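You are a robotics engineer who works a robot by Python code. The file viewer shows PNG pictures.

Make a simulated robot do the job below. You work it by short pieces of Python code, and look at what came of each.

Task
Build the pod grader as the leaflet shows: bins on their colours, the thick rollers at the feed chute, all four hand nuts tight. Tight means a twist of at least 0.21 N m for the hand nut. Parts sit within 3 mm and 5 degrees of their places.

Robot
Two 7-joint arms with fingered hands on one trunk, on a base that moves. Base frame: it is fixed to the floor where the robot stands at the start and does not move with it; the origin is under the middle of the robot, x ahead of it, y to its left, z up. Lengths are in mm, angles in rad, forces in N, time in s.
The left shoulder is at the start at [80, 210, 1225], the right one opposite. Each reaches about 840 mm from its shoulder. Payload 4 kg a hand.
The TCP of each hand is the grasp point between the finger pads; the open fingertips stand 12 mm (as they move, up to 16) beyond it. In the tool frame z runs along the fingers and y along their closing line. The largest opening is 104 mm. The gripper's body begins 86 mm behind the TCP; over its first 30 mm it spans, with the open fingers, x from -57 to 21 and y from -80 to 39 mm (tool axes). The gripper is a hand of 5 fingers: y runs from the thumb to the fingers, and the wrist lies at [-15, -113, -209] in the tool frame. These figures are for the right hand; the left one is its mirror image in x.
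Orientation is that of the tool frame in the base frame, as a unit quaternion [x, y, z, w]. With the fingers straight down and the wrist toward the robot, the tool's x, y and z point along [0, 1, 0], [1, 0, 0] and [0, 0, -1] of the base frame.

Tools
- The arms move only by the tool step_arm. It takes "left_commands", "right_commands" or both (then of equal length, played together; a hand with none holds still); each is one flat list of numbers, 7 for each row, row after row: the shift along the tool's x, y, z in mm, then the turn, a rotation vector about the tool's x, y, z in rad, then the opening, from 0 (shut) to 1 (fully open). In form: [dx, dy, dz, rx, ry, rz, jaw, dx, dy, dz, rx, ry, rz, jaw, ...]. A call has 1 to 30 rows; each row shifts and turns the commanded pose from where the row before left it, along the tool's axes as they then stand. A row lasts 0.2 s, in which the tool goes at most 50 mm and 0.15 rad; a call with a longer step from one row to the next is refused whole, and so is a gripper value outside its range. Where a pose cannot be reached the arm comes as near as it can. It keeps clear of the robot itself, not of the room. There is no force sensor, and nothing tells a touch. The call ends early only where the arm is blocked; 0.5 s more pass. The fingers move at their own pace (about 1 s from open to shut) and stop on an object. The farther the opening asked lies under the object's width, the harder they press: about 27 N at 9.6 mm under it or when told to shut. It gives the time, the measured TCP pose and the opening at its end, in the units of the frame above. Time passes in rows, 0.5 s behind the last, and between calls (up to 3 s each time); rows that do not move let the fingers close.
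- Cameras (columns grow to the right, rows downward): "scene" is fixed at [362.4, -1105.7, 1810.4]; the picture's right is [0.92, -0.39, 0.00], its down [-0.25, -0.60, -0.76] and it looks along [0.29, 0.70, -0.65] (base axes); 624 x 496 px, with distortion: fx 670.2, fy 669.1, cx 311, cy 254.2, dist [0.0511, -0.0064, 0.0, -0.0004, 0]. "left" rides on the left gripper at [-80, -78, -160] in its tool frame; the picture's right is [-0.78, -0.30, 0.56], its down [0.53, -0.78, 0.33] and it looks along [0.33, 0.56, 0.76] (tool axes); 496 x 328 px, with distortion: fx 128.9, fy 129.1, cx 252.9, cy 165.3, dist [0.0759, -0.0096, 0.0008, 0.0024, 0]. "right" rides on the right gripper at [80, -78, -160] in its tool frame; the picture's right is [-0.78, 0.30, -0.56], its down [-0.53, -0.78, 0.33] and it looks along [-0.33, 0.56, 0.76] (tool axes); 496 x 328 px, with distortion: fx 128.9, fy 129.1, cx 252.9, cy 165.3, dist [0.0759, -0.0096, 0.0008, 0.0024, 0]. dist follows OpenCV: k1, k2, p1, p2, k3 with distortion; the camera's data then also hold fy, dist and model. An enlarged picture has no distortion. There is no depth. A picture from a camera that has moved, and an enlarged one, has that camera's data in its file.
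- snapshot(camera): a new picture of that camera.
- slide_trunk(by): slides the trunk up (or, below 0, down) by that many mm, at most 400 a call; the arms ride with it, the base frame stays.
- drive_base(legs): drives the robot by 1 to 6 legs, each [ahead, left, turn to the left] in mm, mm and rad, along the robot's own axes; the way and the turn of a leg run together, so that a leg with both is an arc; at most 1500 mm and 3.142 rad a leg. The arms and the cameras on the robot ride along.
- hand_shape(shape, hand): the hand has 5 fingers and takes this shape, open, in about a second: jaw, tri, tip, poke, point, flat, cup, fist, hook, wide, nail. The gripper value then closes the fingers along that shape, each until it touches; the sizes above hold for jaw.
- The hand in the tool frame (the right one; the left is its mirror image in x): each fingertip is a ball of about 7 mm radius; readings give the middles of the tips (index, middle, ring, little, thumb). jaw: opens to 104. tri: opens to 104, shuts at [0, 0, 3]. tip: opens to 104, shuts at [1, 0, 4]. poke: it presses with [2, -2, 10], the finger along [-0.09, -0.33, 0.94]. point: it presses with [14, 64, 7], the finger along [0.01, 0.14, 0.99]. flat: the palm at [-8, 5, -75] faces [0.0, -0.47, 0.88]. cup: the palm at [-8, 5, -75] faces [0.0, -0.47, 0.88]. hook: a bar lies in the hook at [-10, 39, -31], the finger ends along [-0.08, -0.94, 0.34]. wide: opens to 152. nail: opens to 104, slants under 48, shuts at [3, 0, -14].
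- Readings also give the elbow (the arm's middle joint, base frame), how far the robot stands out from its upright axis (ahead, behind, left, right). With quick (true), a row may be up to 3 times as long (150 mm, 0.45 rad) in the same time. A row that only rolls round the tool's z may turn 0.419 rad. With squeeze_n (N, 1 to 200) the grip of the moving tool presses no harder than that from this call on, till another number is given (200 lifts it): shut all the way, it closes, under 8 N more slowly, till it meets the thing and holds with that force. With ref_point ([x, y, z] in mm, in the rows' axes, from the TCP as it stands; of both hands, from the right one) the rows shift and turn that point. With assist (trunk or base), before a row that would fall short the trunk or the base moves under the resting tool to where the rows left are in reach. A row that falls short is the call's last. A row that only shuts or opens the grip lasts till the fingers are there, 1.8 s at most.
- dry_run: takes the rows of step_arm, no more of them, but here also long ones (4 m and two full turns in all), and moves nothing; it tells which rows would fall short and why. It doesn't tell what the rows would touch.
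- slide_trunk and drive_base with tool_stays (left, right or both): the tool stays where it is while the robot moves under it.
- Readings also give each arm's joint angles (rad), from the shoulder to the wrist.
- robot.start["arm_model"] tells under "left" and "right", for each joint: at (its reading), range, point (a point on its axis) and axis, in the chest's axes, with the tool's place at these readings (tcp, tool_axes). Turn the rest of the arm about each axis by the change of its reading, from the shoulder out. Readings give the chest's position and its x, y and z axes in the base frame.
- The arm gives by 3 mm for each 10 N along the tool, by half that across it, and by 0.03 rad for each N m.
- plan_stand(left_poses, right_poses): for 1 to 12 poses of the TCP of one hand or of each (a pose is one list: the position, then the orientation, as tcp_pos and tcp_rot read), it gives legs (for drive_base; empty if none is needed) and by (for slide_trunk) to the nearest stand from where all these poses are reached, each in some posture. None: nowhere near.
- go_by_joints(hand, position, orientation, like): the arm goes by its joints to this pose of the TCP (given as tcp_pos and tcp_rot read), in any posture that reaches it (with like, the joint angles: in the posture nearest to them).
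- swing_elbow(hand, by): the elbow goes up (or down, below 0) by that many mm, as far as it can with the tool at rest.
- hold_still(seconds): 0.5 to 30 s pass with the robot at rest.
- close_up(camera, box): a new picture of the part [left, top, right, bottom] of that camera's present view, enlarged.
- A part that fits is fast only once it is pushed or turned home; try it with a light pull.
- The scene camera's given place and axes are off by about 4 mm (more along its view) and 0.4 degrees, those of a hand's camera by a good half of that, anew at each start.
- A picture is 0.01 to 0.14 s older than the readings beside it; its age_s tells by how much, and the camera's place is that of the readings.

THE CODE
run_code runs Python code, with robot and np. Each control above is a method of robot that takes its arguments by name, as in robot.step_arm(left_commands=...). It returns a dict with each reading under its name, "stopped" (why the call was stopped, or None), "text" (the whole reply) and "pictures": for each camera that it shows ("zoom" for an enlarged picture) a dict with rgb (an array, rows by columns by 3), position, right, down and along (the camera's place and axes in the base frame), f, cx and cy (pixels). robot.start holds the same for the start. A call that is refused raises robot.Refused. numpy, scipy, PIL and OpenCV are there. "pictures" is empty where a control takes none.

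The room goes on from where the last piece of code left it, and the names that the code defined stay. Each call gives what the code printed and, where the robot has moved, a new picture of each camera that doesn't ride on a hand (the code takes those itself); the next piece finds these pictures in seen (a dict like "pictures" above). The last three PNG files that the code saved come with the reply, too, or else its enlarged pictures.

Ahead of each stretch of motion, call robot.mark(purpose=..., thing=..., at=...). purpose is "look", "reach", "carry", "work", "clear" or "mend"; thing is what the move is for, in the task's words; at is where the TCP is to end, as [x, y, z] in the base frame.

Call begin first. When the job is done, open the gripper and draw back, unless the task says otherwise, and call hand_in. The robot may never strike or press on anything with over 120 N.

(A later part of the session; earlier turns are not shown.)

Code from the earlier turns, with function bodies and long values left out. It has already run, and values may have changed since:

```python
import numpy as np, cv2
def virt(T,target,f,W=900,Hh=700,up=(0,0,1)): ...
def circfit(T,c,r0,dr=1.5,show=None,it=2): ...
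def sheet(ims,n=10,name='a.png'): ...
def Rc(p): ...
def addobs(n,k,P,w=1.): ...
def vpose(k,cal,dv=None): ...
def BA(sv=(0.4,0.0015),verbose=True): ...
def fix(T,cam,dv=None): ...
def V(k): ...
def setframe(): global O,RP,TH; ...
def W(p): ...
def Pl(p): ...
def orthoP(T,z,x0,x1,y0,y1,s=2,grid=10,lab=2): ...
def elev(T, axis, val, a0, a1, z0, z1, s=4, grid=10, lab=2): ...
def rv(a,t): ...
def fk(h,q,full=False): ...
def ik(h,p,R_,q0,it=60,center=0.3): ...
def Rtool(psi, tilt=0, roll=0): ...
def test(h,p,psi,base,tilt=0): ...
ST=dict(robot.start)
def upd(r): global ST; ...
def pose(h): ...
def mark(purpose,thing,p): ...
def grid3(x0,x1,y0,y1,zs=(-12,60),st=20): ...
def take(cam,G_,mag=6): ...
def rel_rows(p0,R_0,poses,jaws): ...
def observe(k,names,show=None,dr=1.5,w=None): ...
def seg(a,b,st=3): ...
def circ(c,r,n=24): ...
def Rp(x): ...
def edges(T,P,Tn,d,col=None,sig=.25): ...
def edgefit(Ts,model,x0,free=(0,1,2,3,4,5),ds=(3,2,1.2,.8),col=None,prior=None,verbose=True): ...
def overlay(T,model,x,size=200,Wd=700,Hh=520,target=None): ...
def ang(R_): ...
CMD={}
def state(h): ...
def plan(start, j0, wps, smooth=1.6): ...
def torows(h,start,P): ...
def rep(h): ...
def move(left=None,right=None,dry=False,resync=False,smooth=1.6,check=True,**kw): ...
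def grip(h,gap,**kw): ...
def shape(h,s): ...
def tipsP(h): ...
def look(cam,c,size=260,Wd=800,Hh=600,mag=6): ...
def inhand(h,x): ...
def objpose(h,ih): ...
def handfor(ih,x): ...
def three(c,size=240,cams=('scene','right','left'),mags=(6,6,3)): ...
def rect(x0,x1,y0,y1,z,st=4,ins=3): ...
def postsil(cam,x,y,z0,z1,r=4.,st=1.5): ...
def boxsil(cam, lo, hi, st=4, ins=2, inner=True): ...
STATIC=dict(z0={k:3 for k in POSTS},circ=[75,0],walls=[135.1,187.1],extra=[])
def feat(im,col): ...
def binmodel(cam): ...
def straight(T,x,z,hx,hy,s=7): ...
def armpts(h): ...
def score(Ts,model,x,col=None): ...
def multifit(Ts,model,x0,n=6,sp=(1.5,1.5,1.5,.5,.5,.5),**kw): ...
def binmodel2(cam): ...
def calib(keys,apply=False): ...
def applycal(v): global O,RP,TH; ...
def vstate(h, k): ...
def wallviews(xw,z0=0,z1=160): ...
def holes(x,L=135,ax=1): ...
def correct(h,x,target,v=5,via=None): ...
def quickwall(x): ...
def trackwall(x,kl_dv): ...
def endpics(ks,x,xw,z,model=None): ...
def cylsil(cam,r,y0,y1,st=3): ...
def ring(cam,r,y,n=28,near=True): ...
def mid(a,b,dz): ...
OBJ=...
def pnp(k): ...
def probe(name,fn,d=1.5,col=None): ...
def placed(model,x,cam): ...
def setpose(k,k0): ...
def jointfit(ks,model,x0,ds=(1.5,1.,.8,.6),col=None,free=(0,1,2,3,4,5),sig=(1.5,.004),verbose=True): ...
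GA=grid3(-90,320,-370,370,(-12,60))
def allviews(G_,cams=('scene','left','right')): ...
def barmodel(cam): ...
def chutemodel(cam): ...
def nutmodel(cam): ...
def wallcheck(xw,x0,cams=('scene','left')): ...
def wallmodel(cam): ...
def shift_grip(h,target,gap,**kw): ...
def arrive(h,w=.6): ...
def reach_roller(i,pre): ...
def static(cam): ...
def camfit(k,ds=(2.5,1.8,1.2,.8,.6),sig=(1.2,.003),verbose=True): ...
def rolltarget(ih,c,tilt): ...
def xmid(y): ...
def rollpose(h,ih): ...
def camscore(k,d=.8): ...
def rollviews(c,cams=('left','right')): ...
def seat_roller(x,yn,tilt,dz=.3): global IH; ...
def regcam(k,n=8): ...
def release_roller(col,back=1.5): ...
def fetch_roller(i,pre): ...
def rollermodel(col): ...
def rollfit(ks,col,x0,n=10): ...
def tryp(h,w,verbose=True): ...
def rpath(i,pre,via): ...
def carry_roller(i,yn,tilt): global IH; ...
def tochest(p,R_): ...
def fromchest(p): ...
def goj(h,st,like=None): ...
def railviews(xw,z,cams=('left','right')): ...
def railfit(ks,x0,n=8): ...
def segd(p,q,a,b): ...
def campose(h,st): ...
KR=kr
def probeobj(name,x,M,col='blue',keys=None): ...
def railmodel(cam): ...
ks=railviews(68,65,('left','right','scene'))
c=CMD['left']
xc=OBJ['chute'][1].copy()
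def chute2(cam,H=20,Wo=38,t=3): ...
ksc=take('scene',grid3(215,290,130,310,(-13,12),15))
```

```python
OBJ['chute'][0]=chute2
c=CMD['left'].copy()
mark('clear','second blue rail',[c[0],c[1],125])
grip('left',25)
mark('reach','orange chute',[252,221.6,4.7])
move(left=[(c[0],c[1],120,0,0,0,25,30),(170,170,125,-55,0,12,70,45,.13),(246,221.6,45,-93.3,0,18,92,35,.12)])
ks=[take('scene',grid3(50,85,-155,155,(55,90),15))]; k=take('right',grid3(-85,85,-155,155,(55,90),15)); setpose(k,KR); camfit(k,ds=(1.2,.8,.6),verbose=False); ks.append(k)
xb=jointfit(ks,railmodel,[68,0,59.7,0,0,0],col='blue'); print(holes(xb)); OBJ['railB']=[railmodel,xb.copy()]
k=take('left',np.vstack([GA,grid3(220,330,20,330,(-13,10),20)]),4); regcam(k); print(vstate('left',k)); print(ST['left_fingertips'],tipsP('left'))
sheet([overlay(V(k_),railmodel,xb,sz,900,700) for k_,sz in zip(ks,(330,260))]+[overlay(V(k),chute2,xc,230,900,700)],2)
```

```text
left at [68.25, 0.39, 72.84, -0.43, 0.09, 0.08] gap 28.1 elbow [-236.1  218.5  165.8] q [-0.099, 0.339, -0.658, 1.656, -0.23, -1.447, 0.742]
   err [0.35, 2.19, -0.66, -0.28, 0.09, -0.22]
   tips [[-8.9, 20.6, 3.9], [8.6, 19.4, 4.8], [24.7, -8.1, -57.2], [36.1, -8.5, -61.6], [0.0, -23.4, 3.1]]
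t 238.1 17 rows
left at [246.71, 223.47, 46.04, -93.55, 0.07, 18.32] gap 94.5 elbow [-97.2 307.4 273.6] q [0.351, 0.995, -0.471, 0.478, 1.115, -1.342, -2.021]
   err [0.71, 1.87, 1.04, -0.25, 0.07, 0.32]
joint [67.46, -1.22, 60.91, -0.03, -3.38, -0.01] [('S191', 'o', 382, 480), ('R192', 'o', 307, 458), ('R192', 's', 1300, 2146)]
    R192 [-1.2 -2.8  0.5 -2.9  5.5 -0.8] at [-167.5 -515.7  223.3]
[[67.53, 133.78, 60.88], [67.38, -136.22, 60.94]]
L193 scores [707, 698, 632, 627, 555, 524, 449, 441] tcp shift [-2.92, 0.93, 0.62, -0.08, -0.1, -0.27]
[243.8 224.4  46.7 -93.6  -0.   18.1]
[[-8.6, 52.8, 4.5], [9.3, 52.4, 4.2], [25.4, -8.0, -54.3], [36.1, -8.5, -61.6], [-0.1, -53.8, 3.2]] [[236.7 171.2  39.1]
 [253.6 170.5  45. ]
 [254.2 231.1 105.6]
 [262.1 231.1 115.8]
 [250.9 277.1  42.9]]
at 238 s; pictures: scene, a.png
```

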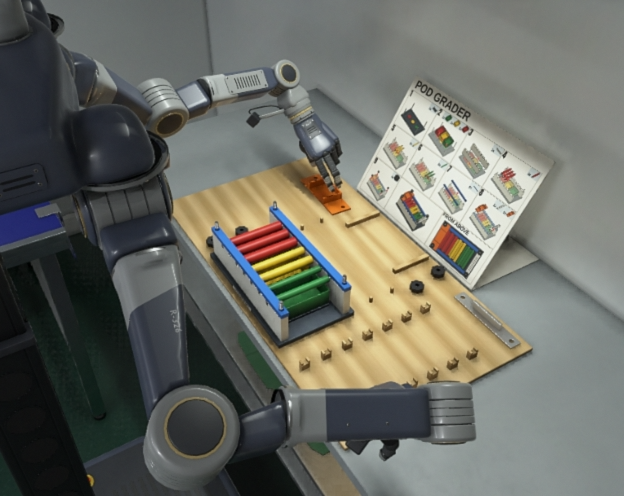

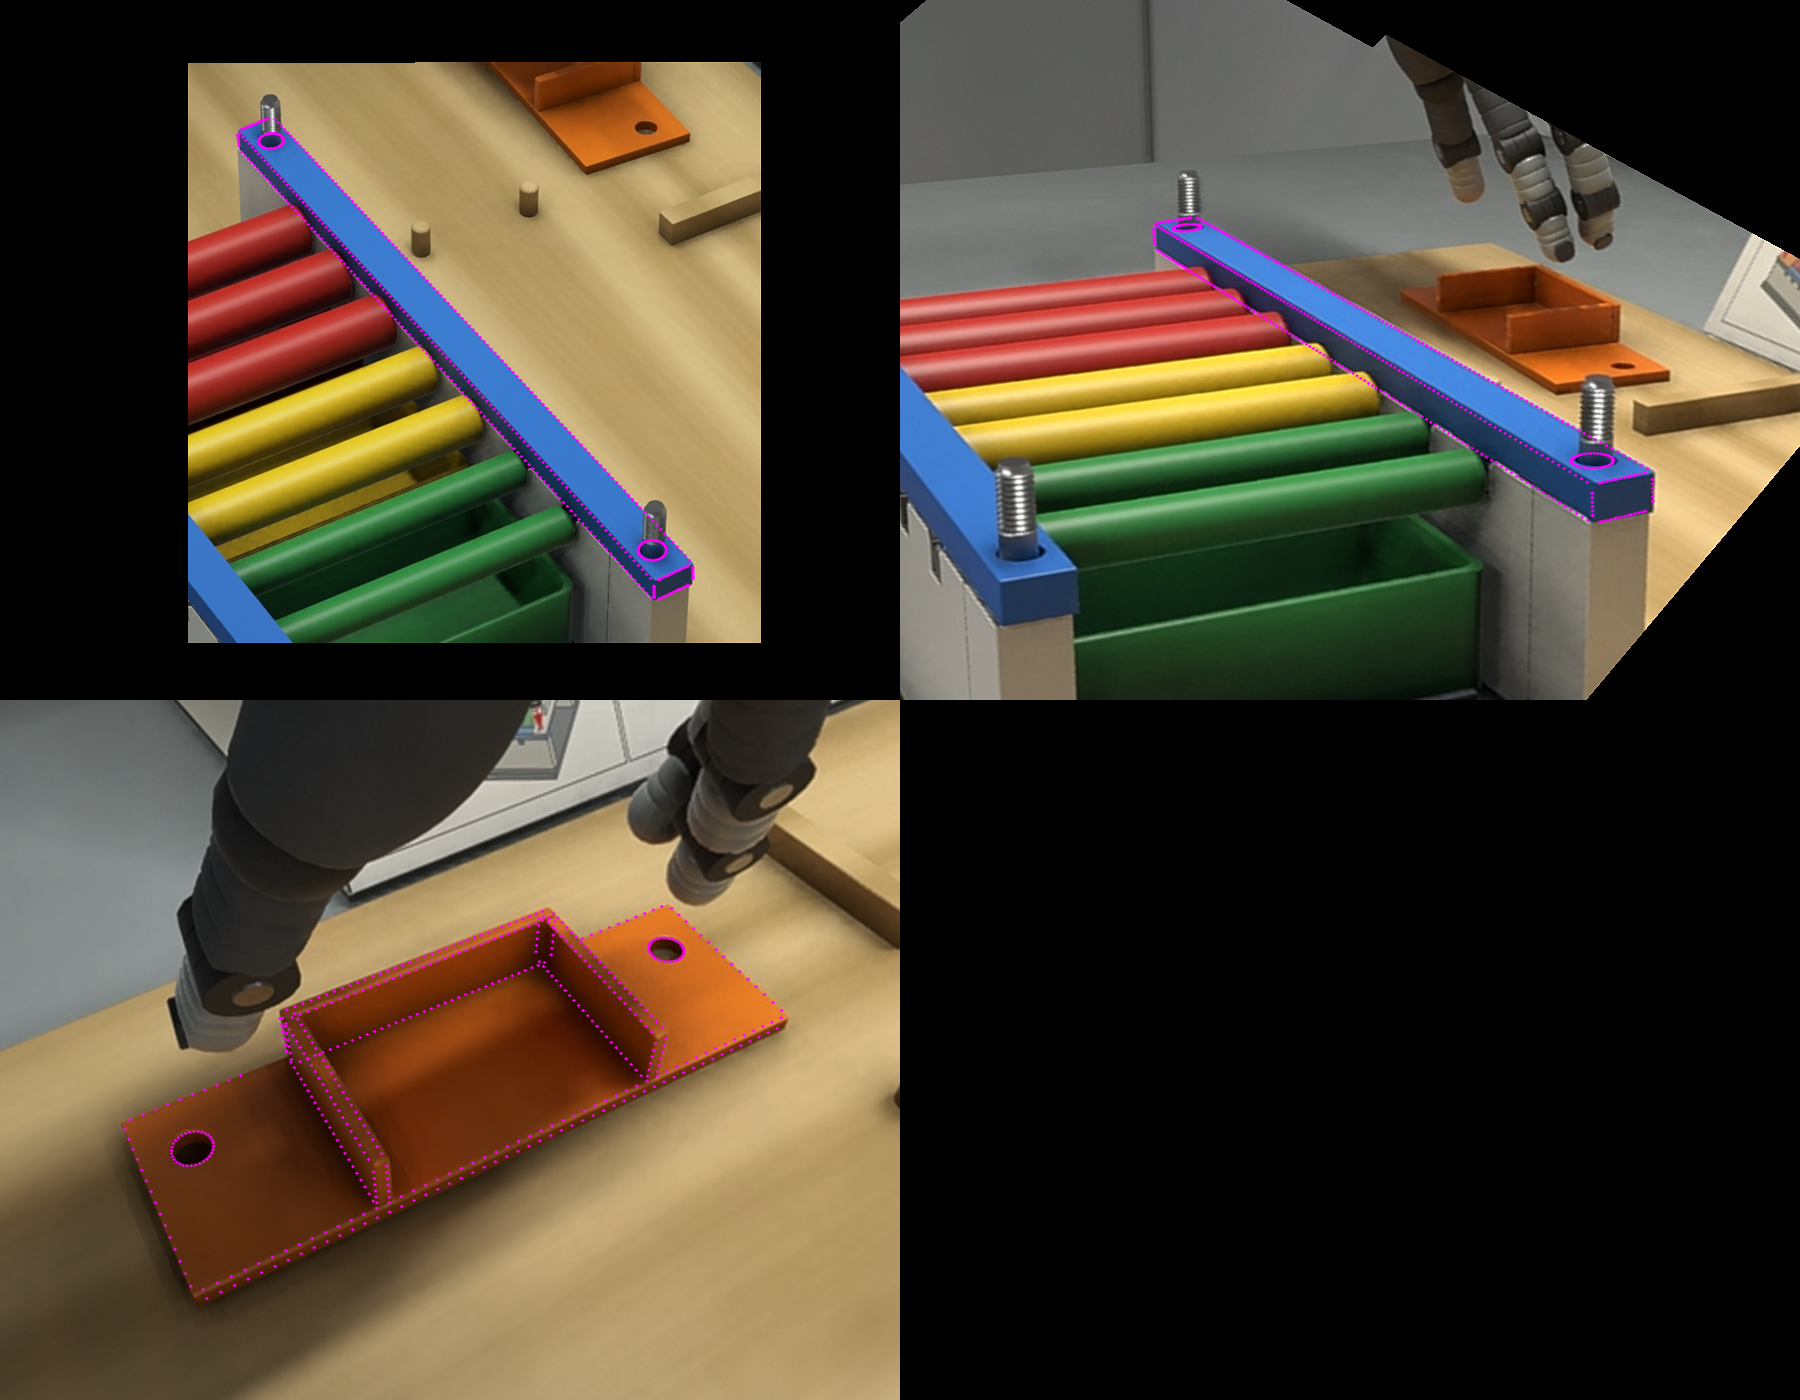

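```python
kl=k
OBJ.pop('railB')
k3=take('left',grid3(50,85,-155,155,(40,90),15),6); setpose(k3,kl)
setpose(ks[1],KR); camfit(ks[1],ds=(1.2,.8,.6),verbose=False)
xb=jointfit(ks+[k3],railmodel,[68,0,59.7,0,0,0],col='blue',ds=(1.,.8,.6)); print(holes(xb))
sheet([virt(V(ks[0]),W([68,-138,64]),16000,900,600)['rgb'],virt(V(ks[1]),W([68,-138,64]),6000,900,600)['rgb'],overlay(V(k3),railmodel,xb,100,900,600,target=[68,130,64]),virt(V(k3),W([68,60,60]),1000,900,600)['rgb']],2)
```

```text
joint [67.68, -0.99, 60.37, 0.01, -1.58, -0.11] [('S191', 'o', 375, 476), ('R192', 'o', 244, 436), ('R192', 's', 1295, 2152), ('L194', 'o', 287, 440), ('L194', 's', 263, 361)]
    R192 [-1.2 -2.6  1.1 -2.1  5.6 -0.9] at [-167.1 -515.6  222.8]
    L194 [ 1.2 -0.9 -2.5  1.3 -2.   0.6] at [124.1 308.9 172.9]
[[67.67, 134.01, 60.12], [67.68, -135.99, 60.62]]
at 238 s; pictures: a.png
```

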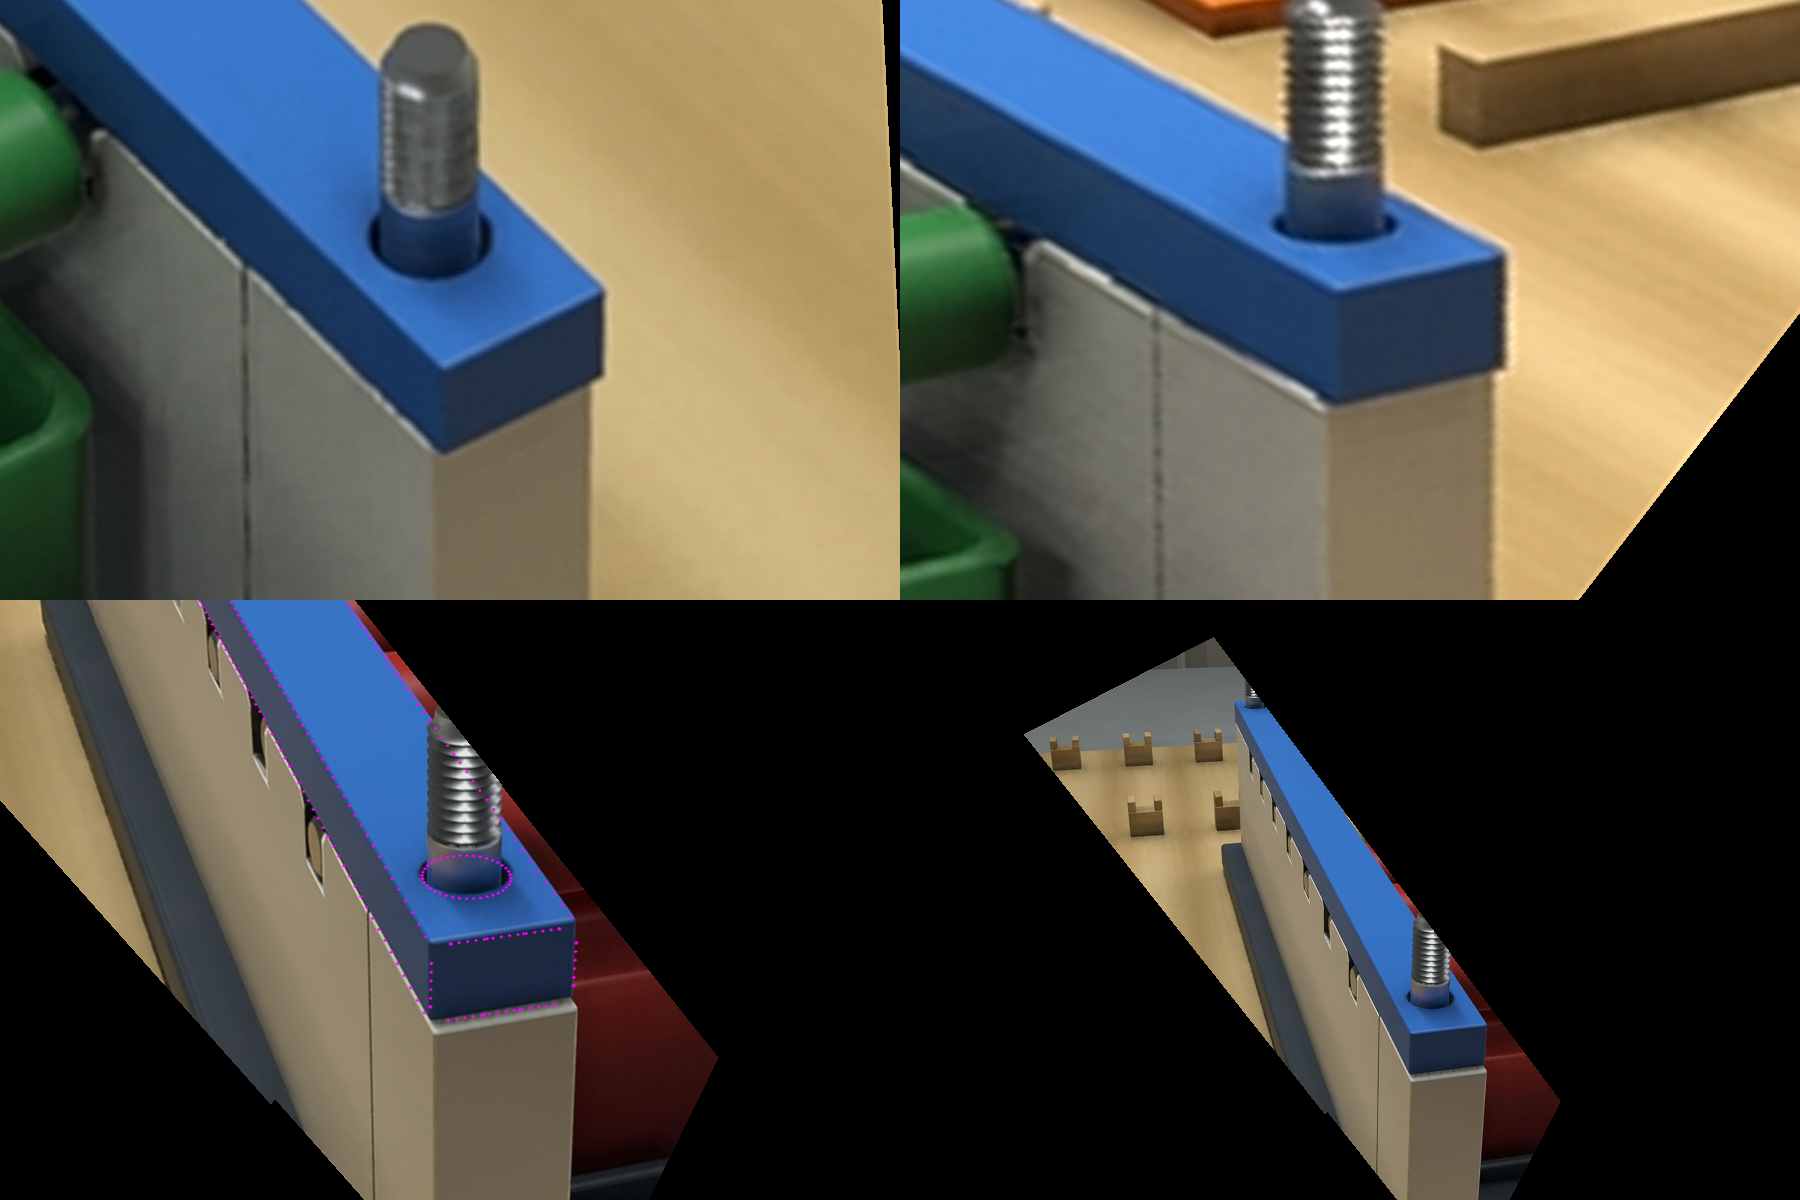

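```python
OBJ['railB']=[railmodel,np.array([67.9,-.7,59.8,0,0,0])]
move(left=[(251,219.5,25,-93.2,0,17.5,92,20),(252.8,219.5,4.8,-93.2,0,17.5,92,10)],smooth=1.)
k=take('left',np.vstack([GA,grid3(220,330,20,330,(-13,10),20)]),4); regcam(k); print(vstate('left',k)); print(ST['left_fingertips'],tipsP('left'))
k2,im2=look('scene',[255,200,5],160,900,700)
sheet([overlay(V(k),chute2,xc,200,900,700),im2],2)
```

```text
t 240.2 5 rows
left at [253.39, 220.07, 3.84, -93.46, 0.17, 17.49] gap 94.5 elbow [-72.1 287.6 296.9] q [0.255, 1.096, -0.421, 0.124, 1.159, -1.227, -2.211]
   err [0.59, 0.57, -0.96, -0.26, 0.17, -0.01]
L195 scores [305, 304, 302, 292, 282, 257, 226, 220] tcp shift [-2.39, -0.69, 0.11, 0.01, -0.02, -0.67]
[251.  219.4   3.9 -93.4   0.1  16.8]
[[-8.6, 52.8, 4.5], [9.3, 52.4, 4.2], [25.4, -8.0, -54.3], [36.1, -8.5, -61.6], [-0.1, -53.8, 3.2]] [[243.4 167.8  -2.9]
 [260.3 167.2   2.8]
 [261.8 227.8  63.2]
 [269.8 227.8  73.4]
 [257.5 273.7   0.6]]
at 240 s; pictures: scene, a.png
```

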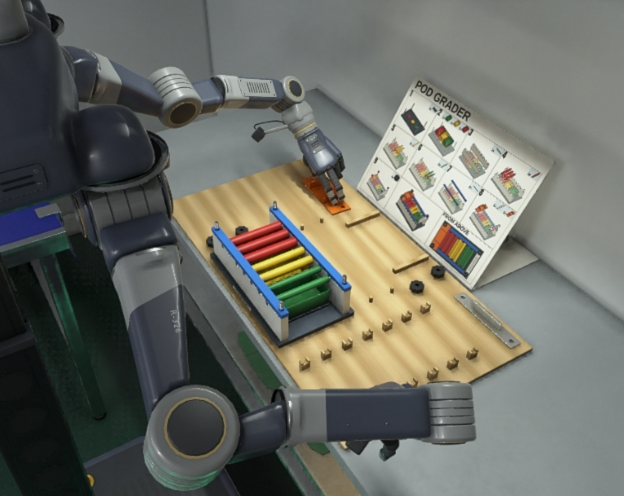

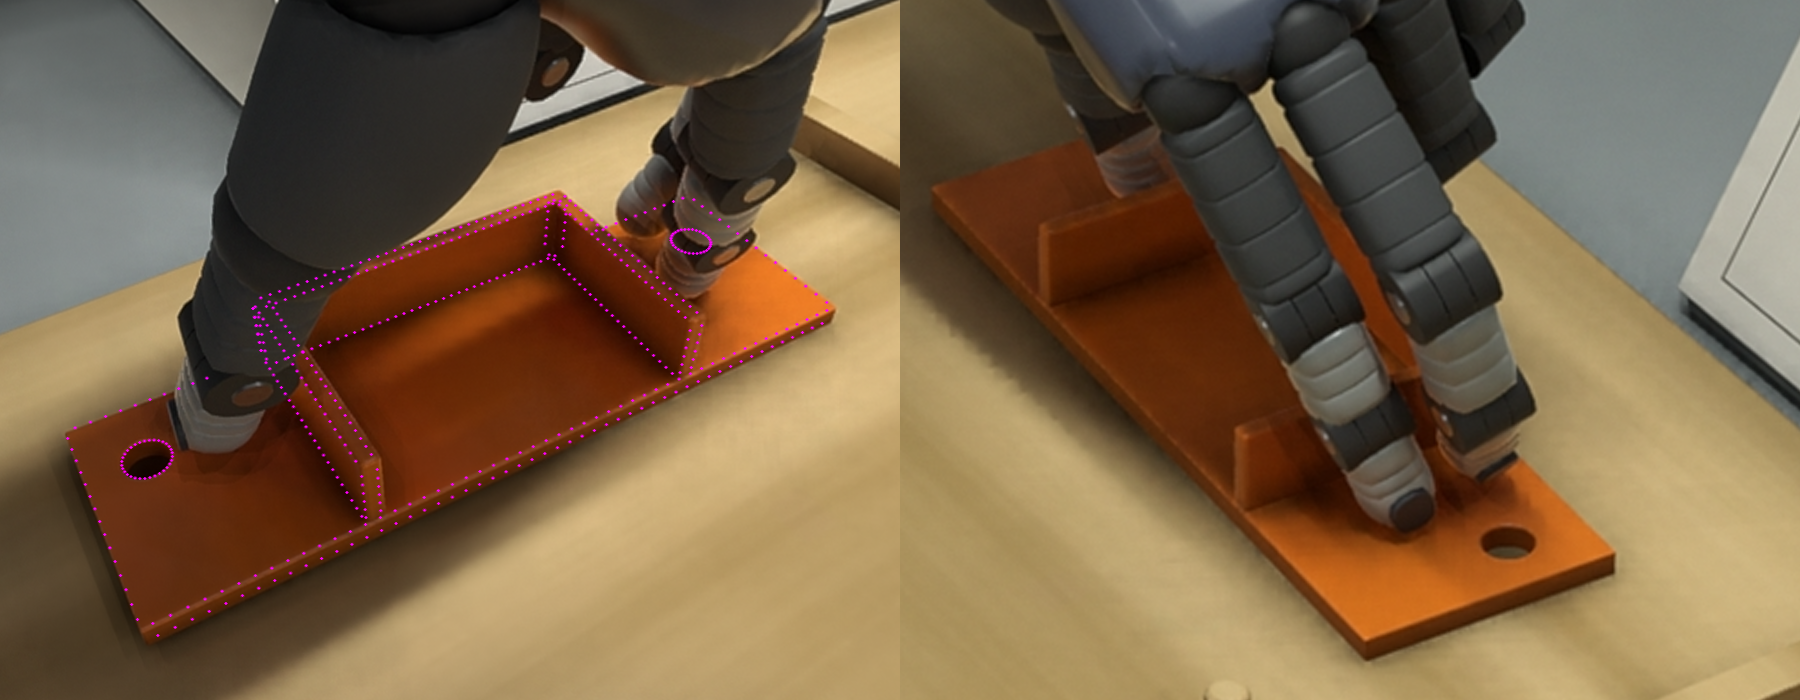

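```python
shift_grip('left',[253,221,6,-93.2,0,17.5],0,squeeze_n=12)
xc0=OBJ.pop('chute')[1]
mark('carry','orange chute',[0,126,116])
w=[(251,221,40,-93.2,0,17.5,None,14),(215,210,110,-80,0,17.5,None,35,.1),(30,135,130,-5,0,17.5,None,35,.1),(0,124.5,116,0,0,17.5,None,10,.05)]
move(left=w,smooth=1.4)
def topviews(yc,z,cams=('left','right','scene')):
    G_=np.vstack([grid3(-85,85,yc-40,yc+25,(z-5,z+25),15),grid3(-80,80,-150,150,(59,88))]); ks=[]
    for cam in cams:
        if cam=='scene': k=take(cam,G_)
        elif cam==PARK[0]: k=take(cam,G_); setpose(k,PARK[1]); camfit(k,ds=(1.2,.8,.6),verbose=False)
        else: k=take(cam,np.vstack([G_,GA]),4); regcam(k)
        ks.append(k)
    return ks
PARK=('right',KR)
STATIC['z0']={k:70 for k in STATIC['z0']}
def topfit(ks,model,x0,col=None,n=8):
    x=multifit([V(k) for k in ks],model,x0,col=col,ds=(4,3,2,1.2,.8),n=n,sp=(1.2,1.2,1,.7,1,.7))
    x=jointfit(ks,model,x,col=col,ds=(1.,.8,.6)); print('holes',holes(x,68))
    sheet([overlay(V(k),model,x,210,900,700) for k in ks],2); return x
ks=topviews(135,97); x=topfit(ks,chute2,np.array([0,135,97,90,0,0.])); print(tipsP('left')[[0,1,4]])
```

```text
left at [254.61, 220.8, 5.64, -93.37, 0.41, 17.49] gap 77.7 elbow [-74.  289.1 300.3] q [0.257, 1.101, -0.419, 0.122, 1.157, -1.23, -2.213]
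   err [1.61, -0.2, -0.36, -0.17, 0.41, -0.01]
   tips [[-9.1, 41.7, 3.8], [8.9, 42.9, 3.3], [24.9, -7.2, -55.1], [36.1, -8.5, -61.6], [0.2, -49.0, 2.5]]
t 247.5 23 rows
left at [-0.24, 125.99, 113.84, -0.03, 0.11, 17.27] gap 73.7 elbow [-316.2  225.5  151. ] q [0.072, 0.072, -0.677, 2.042, -0.527, -1.651, 0.346]
   err [-0.24, 1.49, -2.16, -0.03, 0.11, -0.23]
L197 scores [705, 700, 700, 626] tcp shift [0.24, -0.03, -0.12, 0.04, -0.31, -0.07]
  763 [-1.96, 134.44, 95.32, 89.97, -1.0, 0.37]
  762 [-1.97, 134.44, 95.32, 89.96, -1.0, 0.36]
  760 [-2.01, 134.48, 95.32, 89.99, -1.03, 0.35]
joint [-2.08, 134.27, 95.38, 89.98, -0.95, 0.36] [('L197', 'o', 234, 444), ('L197', 's', 764, 1314), ('R198', 'o', 320, 484), ('R198', 's', 1439, 2252), ('S199', 'o', 236, 457)]
    L197 [-0.3 -0.2  0.3 -1.2  2.4 -0.1] at [-75.6   2.8 245.1]
    R198 [-0.2 -2.9  1.7 -0.3  1.3  1.3] at [-166.  -515.1  222.8]
holes [[-70.08, 134.3, 95.81], [65.92, 134.25, 94.95]]
[[ 41.1 118.2 107. ]
 [ 41.2 135.3 112.2]
 [-45.  126.9 109.8]]
at 248 s; pictures: scene, a.png
```

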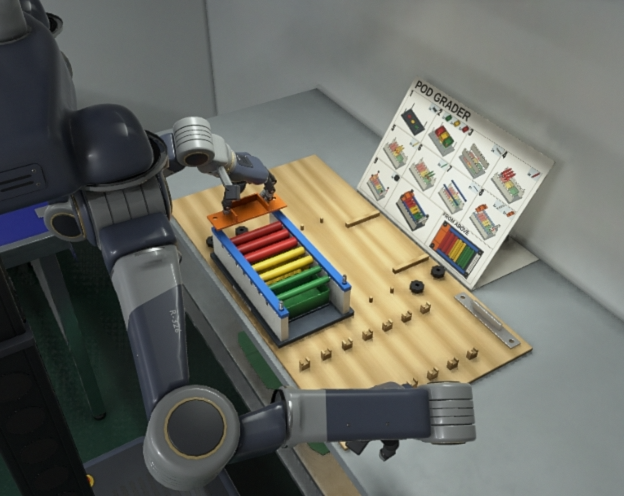

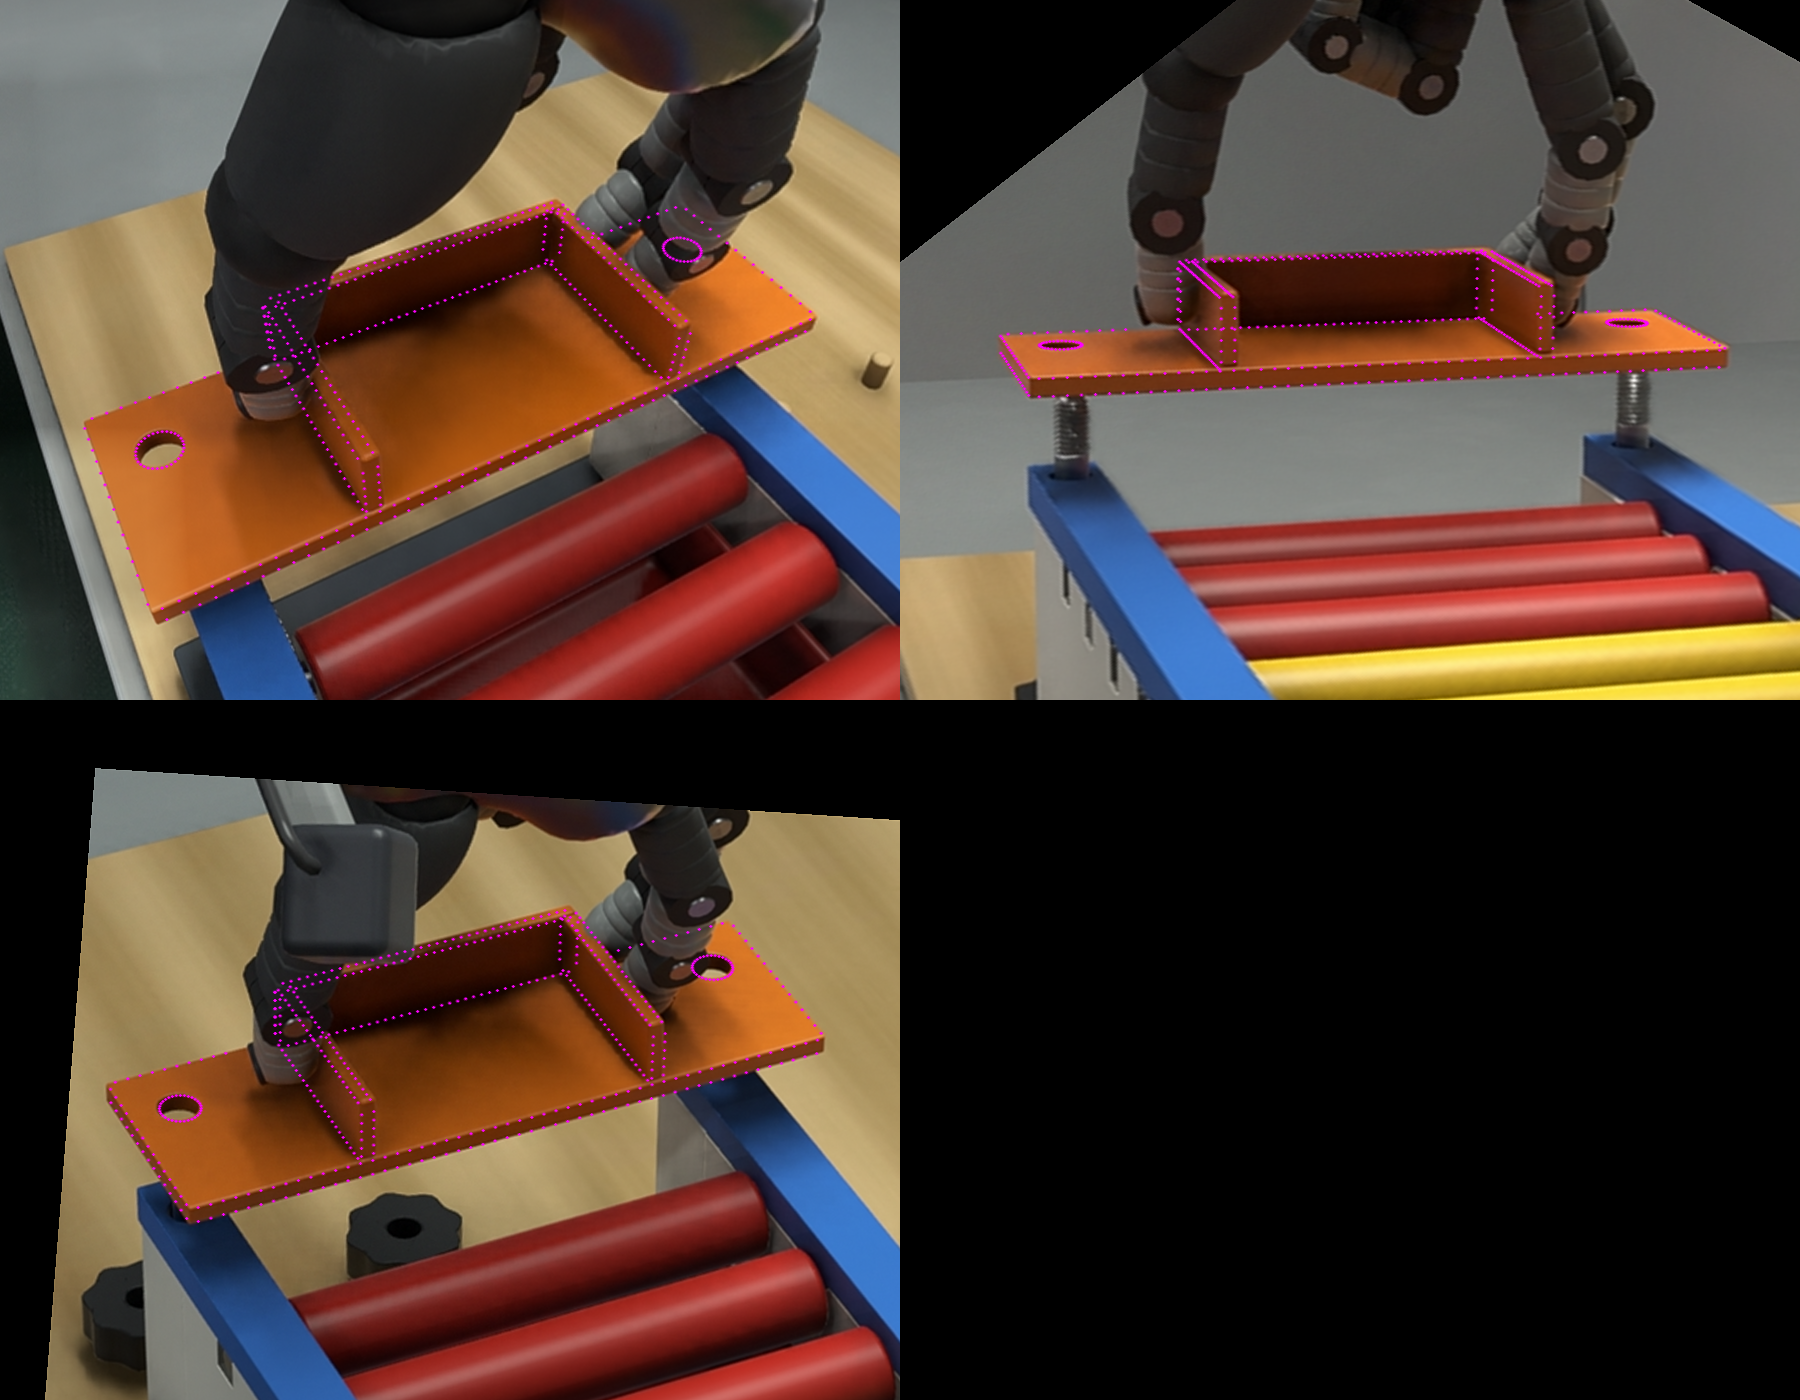

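```python
c=CMD['left'].copy()
move(left=[(c[0]+1.9,c[1]+.6,c[2]-5,*c[3:],None,3,.03)],smooth=.8)
ks=topviews(135,90); x=topfit(ks,chute2,np.array([0,135,90.4,90,-1,0.3]))
```

```text
t 248.5 3 rows
left at [2.38, 127.33, 110.44, -0.03, 0.11, 17.27] gap 73.7 elbow [-322.4  228.3  153.6] q [0.077, 0.061, -0.672, 2.03, -0.529, -1.627, 0.346]
   err [0.48, 2.23, -0.56, -0.03, 0.11, -0.23]
L200 scores [682, 682, 675, 621] tcp shift [1.3, 0.41, -1.29, 0.04, -0.35, -0.03]
  761 [0.09, 135.25, 90.15, 90.05, -1.01, 0.39]
  761 [0.09, 135.25, 90.15, 90.05, -1.0, 0.4]
  761 [0.09, 135.25, 90.15, 90.05, -1.0, 0.4]
joint [0.01, 135.09, 90.2, 89.98, -0.96, 0.39] [('L200', 'o', 246, 447), ('L200', 's', 737, 1258), ('R201', 'o', 318, 484), ('R201', 's', 1467, 2239), ('S202', 'o', 245, 465)]
    L200 [ 0.1 -0.5  2.  -1.4  2.   0.4] at [-73.4   3.5 240. ]
    R201 [-0.1 -2.8  1.5 -0.5  1.2  1.4] at [-166.  -515.2  222.9]
holes [[-67.99, 135.1, 90.66], [68.01, 135.07, 89.74]]
at 249 s; pictures: scene, a.png
```

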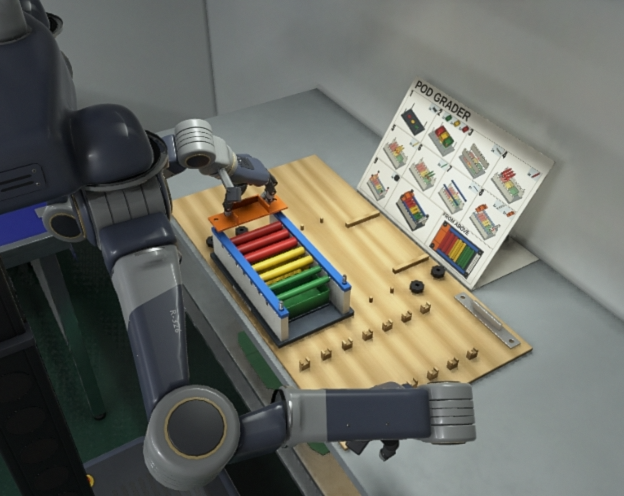

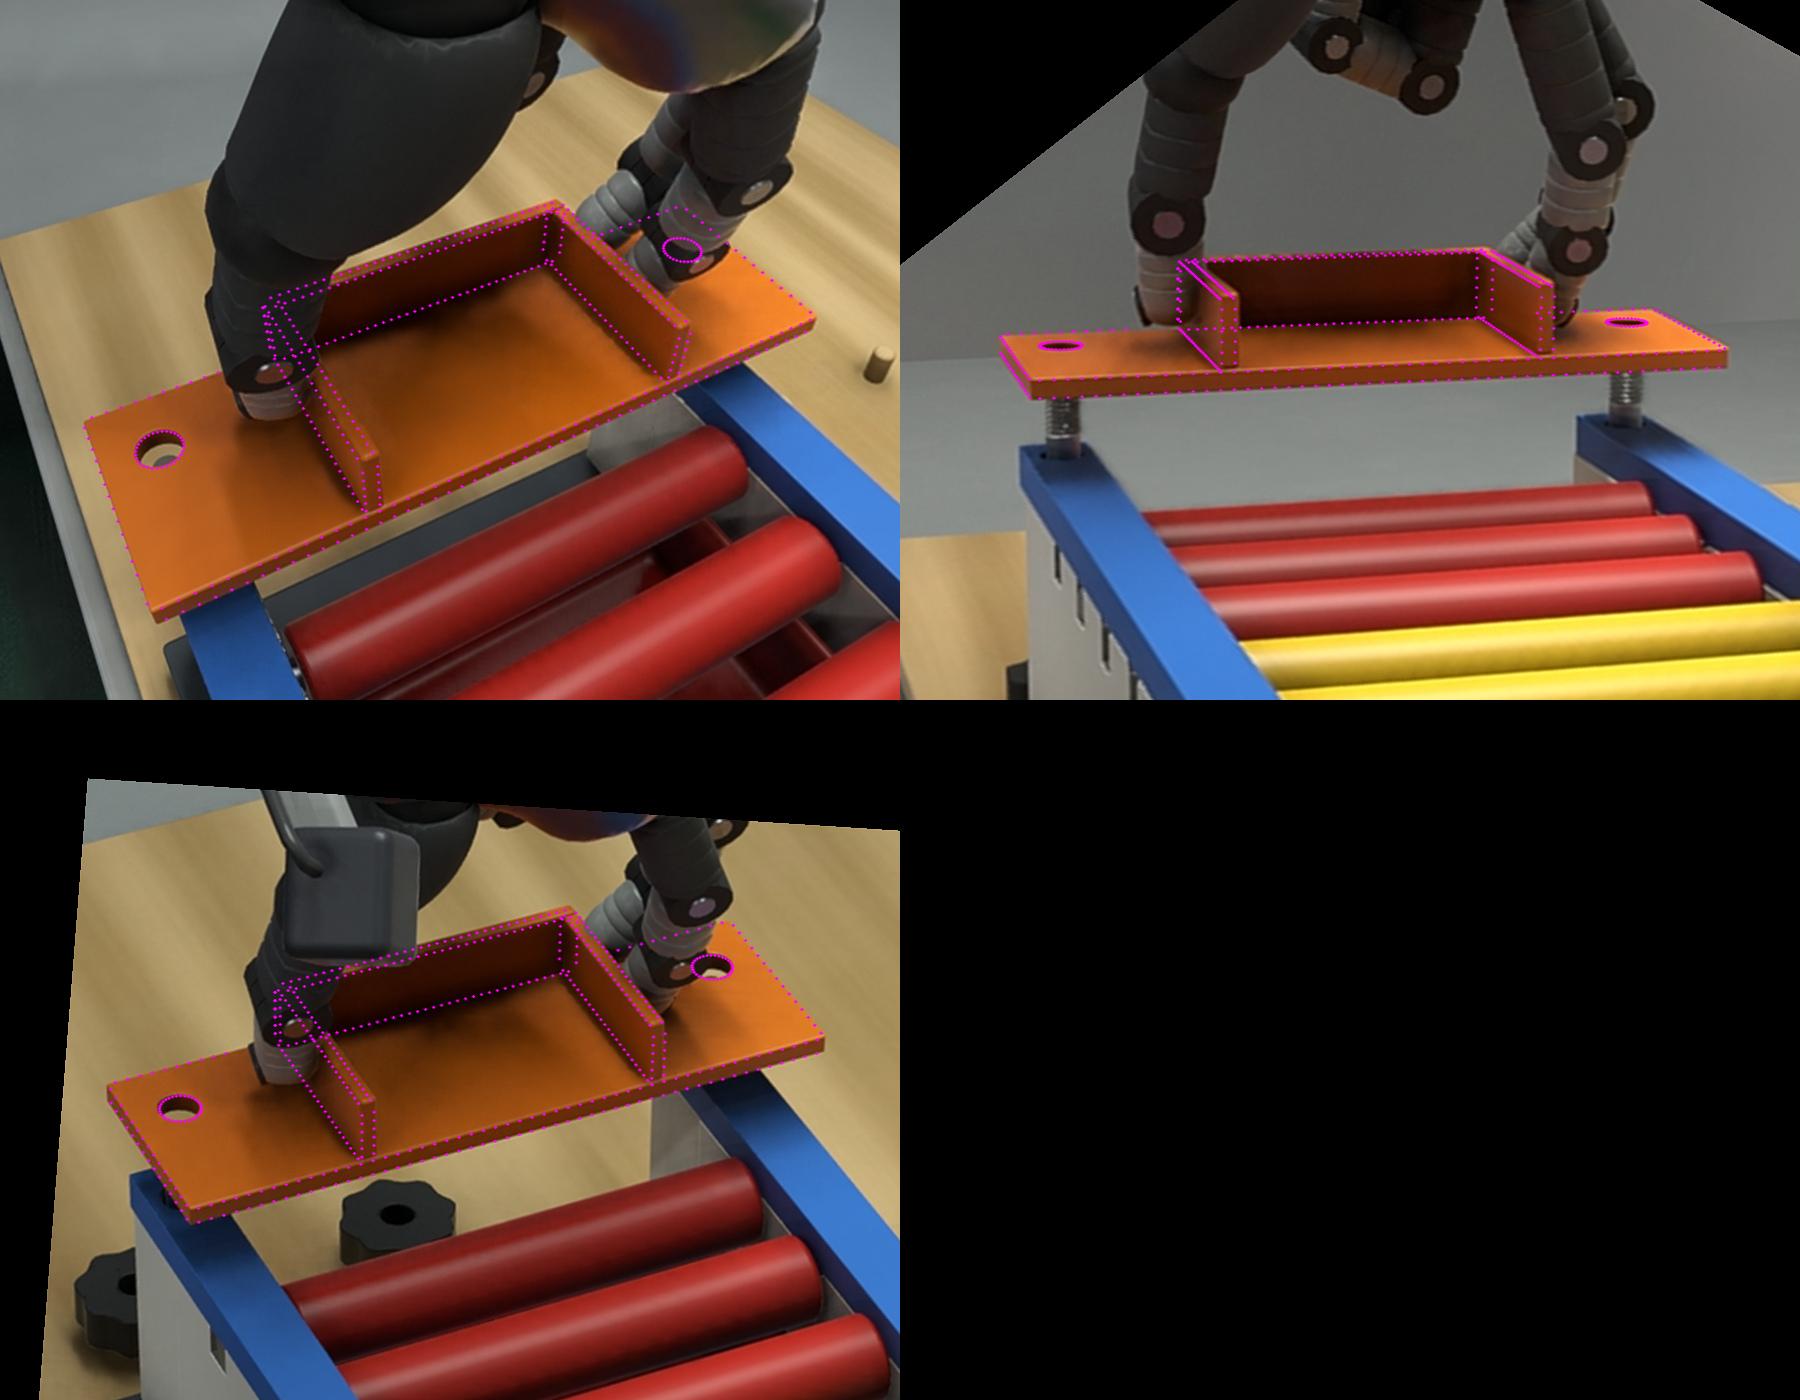

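```python
c=CMD['left'].copy()
mark('carry','orange chute',[c[0],c[1],c[2]-21])
move(left=[(c[0],c[1],c[2]-6,*c[3:],None,3,.03),(c[0],c[1],c[2]-21,*c[3:],None,5,.03)],smooth=.8)
STATIC['z0'].update(pNL=74,pFL=74)
ks=topviews(135,70); x=topfit(ks,chute2,np.array([0,135,69.2,90,0,0.]))
```

```text
t 250.1 6 rows
left at [1.72, 126.31, 89.94, 0.04, 0.21, 17.36] gap 73.2 elbow [-335.7  225.2  151.2] q [0.086, 0.009, -0.661, 1.99, -0.552, -1.541, 0.361]
   err [-0.18, 1.21, -0.06, 0.04, 0.21, -0.14]
L203 scores [636, 634, 633, 564, 560, 557, 378] tcp shift [0.5, -0.51, 0.96, 0.09, -0.88, 0.18]
  734 [0.23, 135.85, 70.02, 89.88, -1.31, 0.02]
  734 [0.22, 135.83, 70.02, 89.91, -1.29, 0.03]
  733 [0.23, 135.84, 70.02, 89.88, -1.3, 0.02]
joint [0.02, 135.52, 70.18, 89.99, -1.32, 0.08] [('L203', 'o', 242, 407), ('L203', 's', 671, 1279), ('R204', 'o', 332, 488), ('R204', 's', 1334, 2200), ('S205', 'o', 247, 445)]
    L203 [ 0.1 -1.3  0.1 -4.1 -0.1  3.1] at [-73.2   3.1 219.7]
    R204 [-0.1 -3.   1.6 -0.7  1.3  1.5] at [-166.3 -515.1  223. ]
holes [[-67.98, 135.54, 70.27], [68.02, 135.51, 70.1]]
at 250 s; pictures: scene, a.png
```

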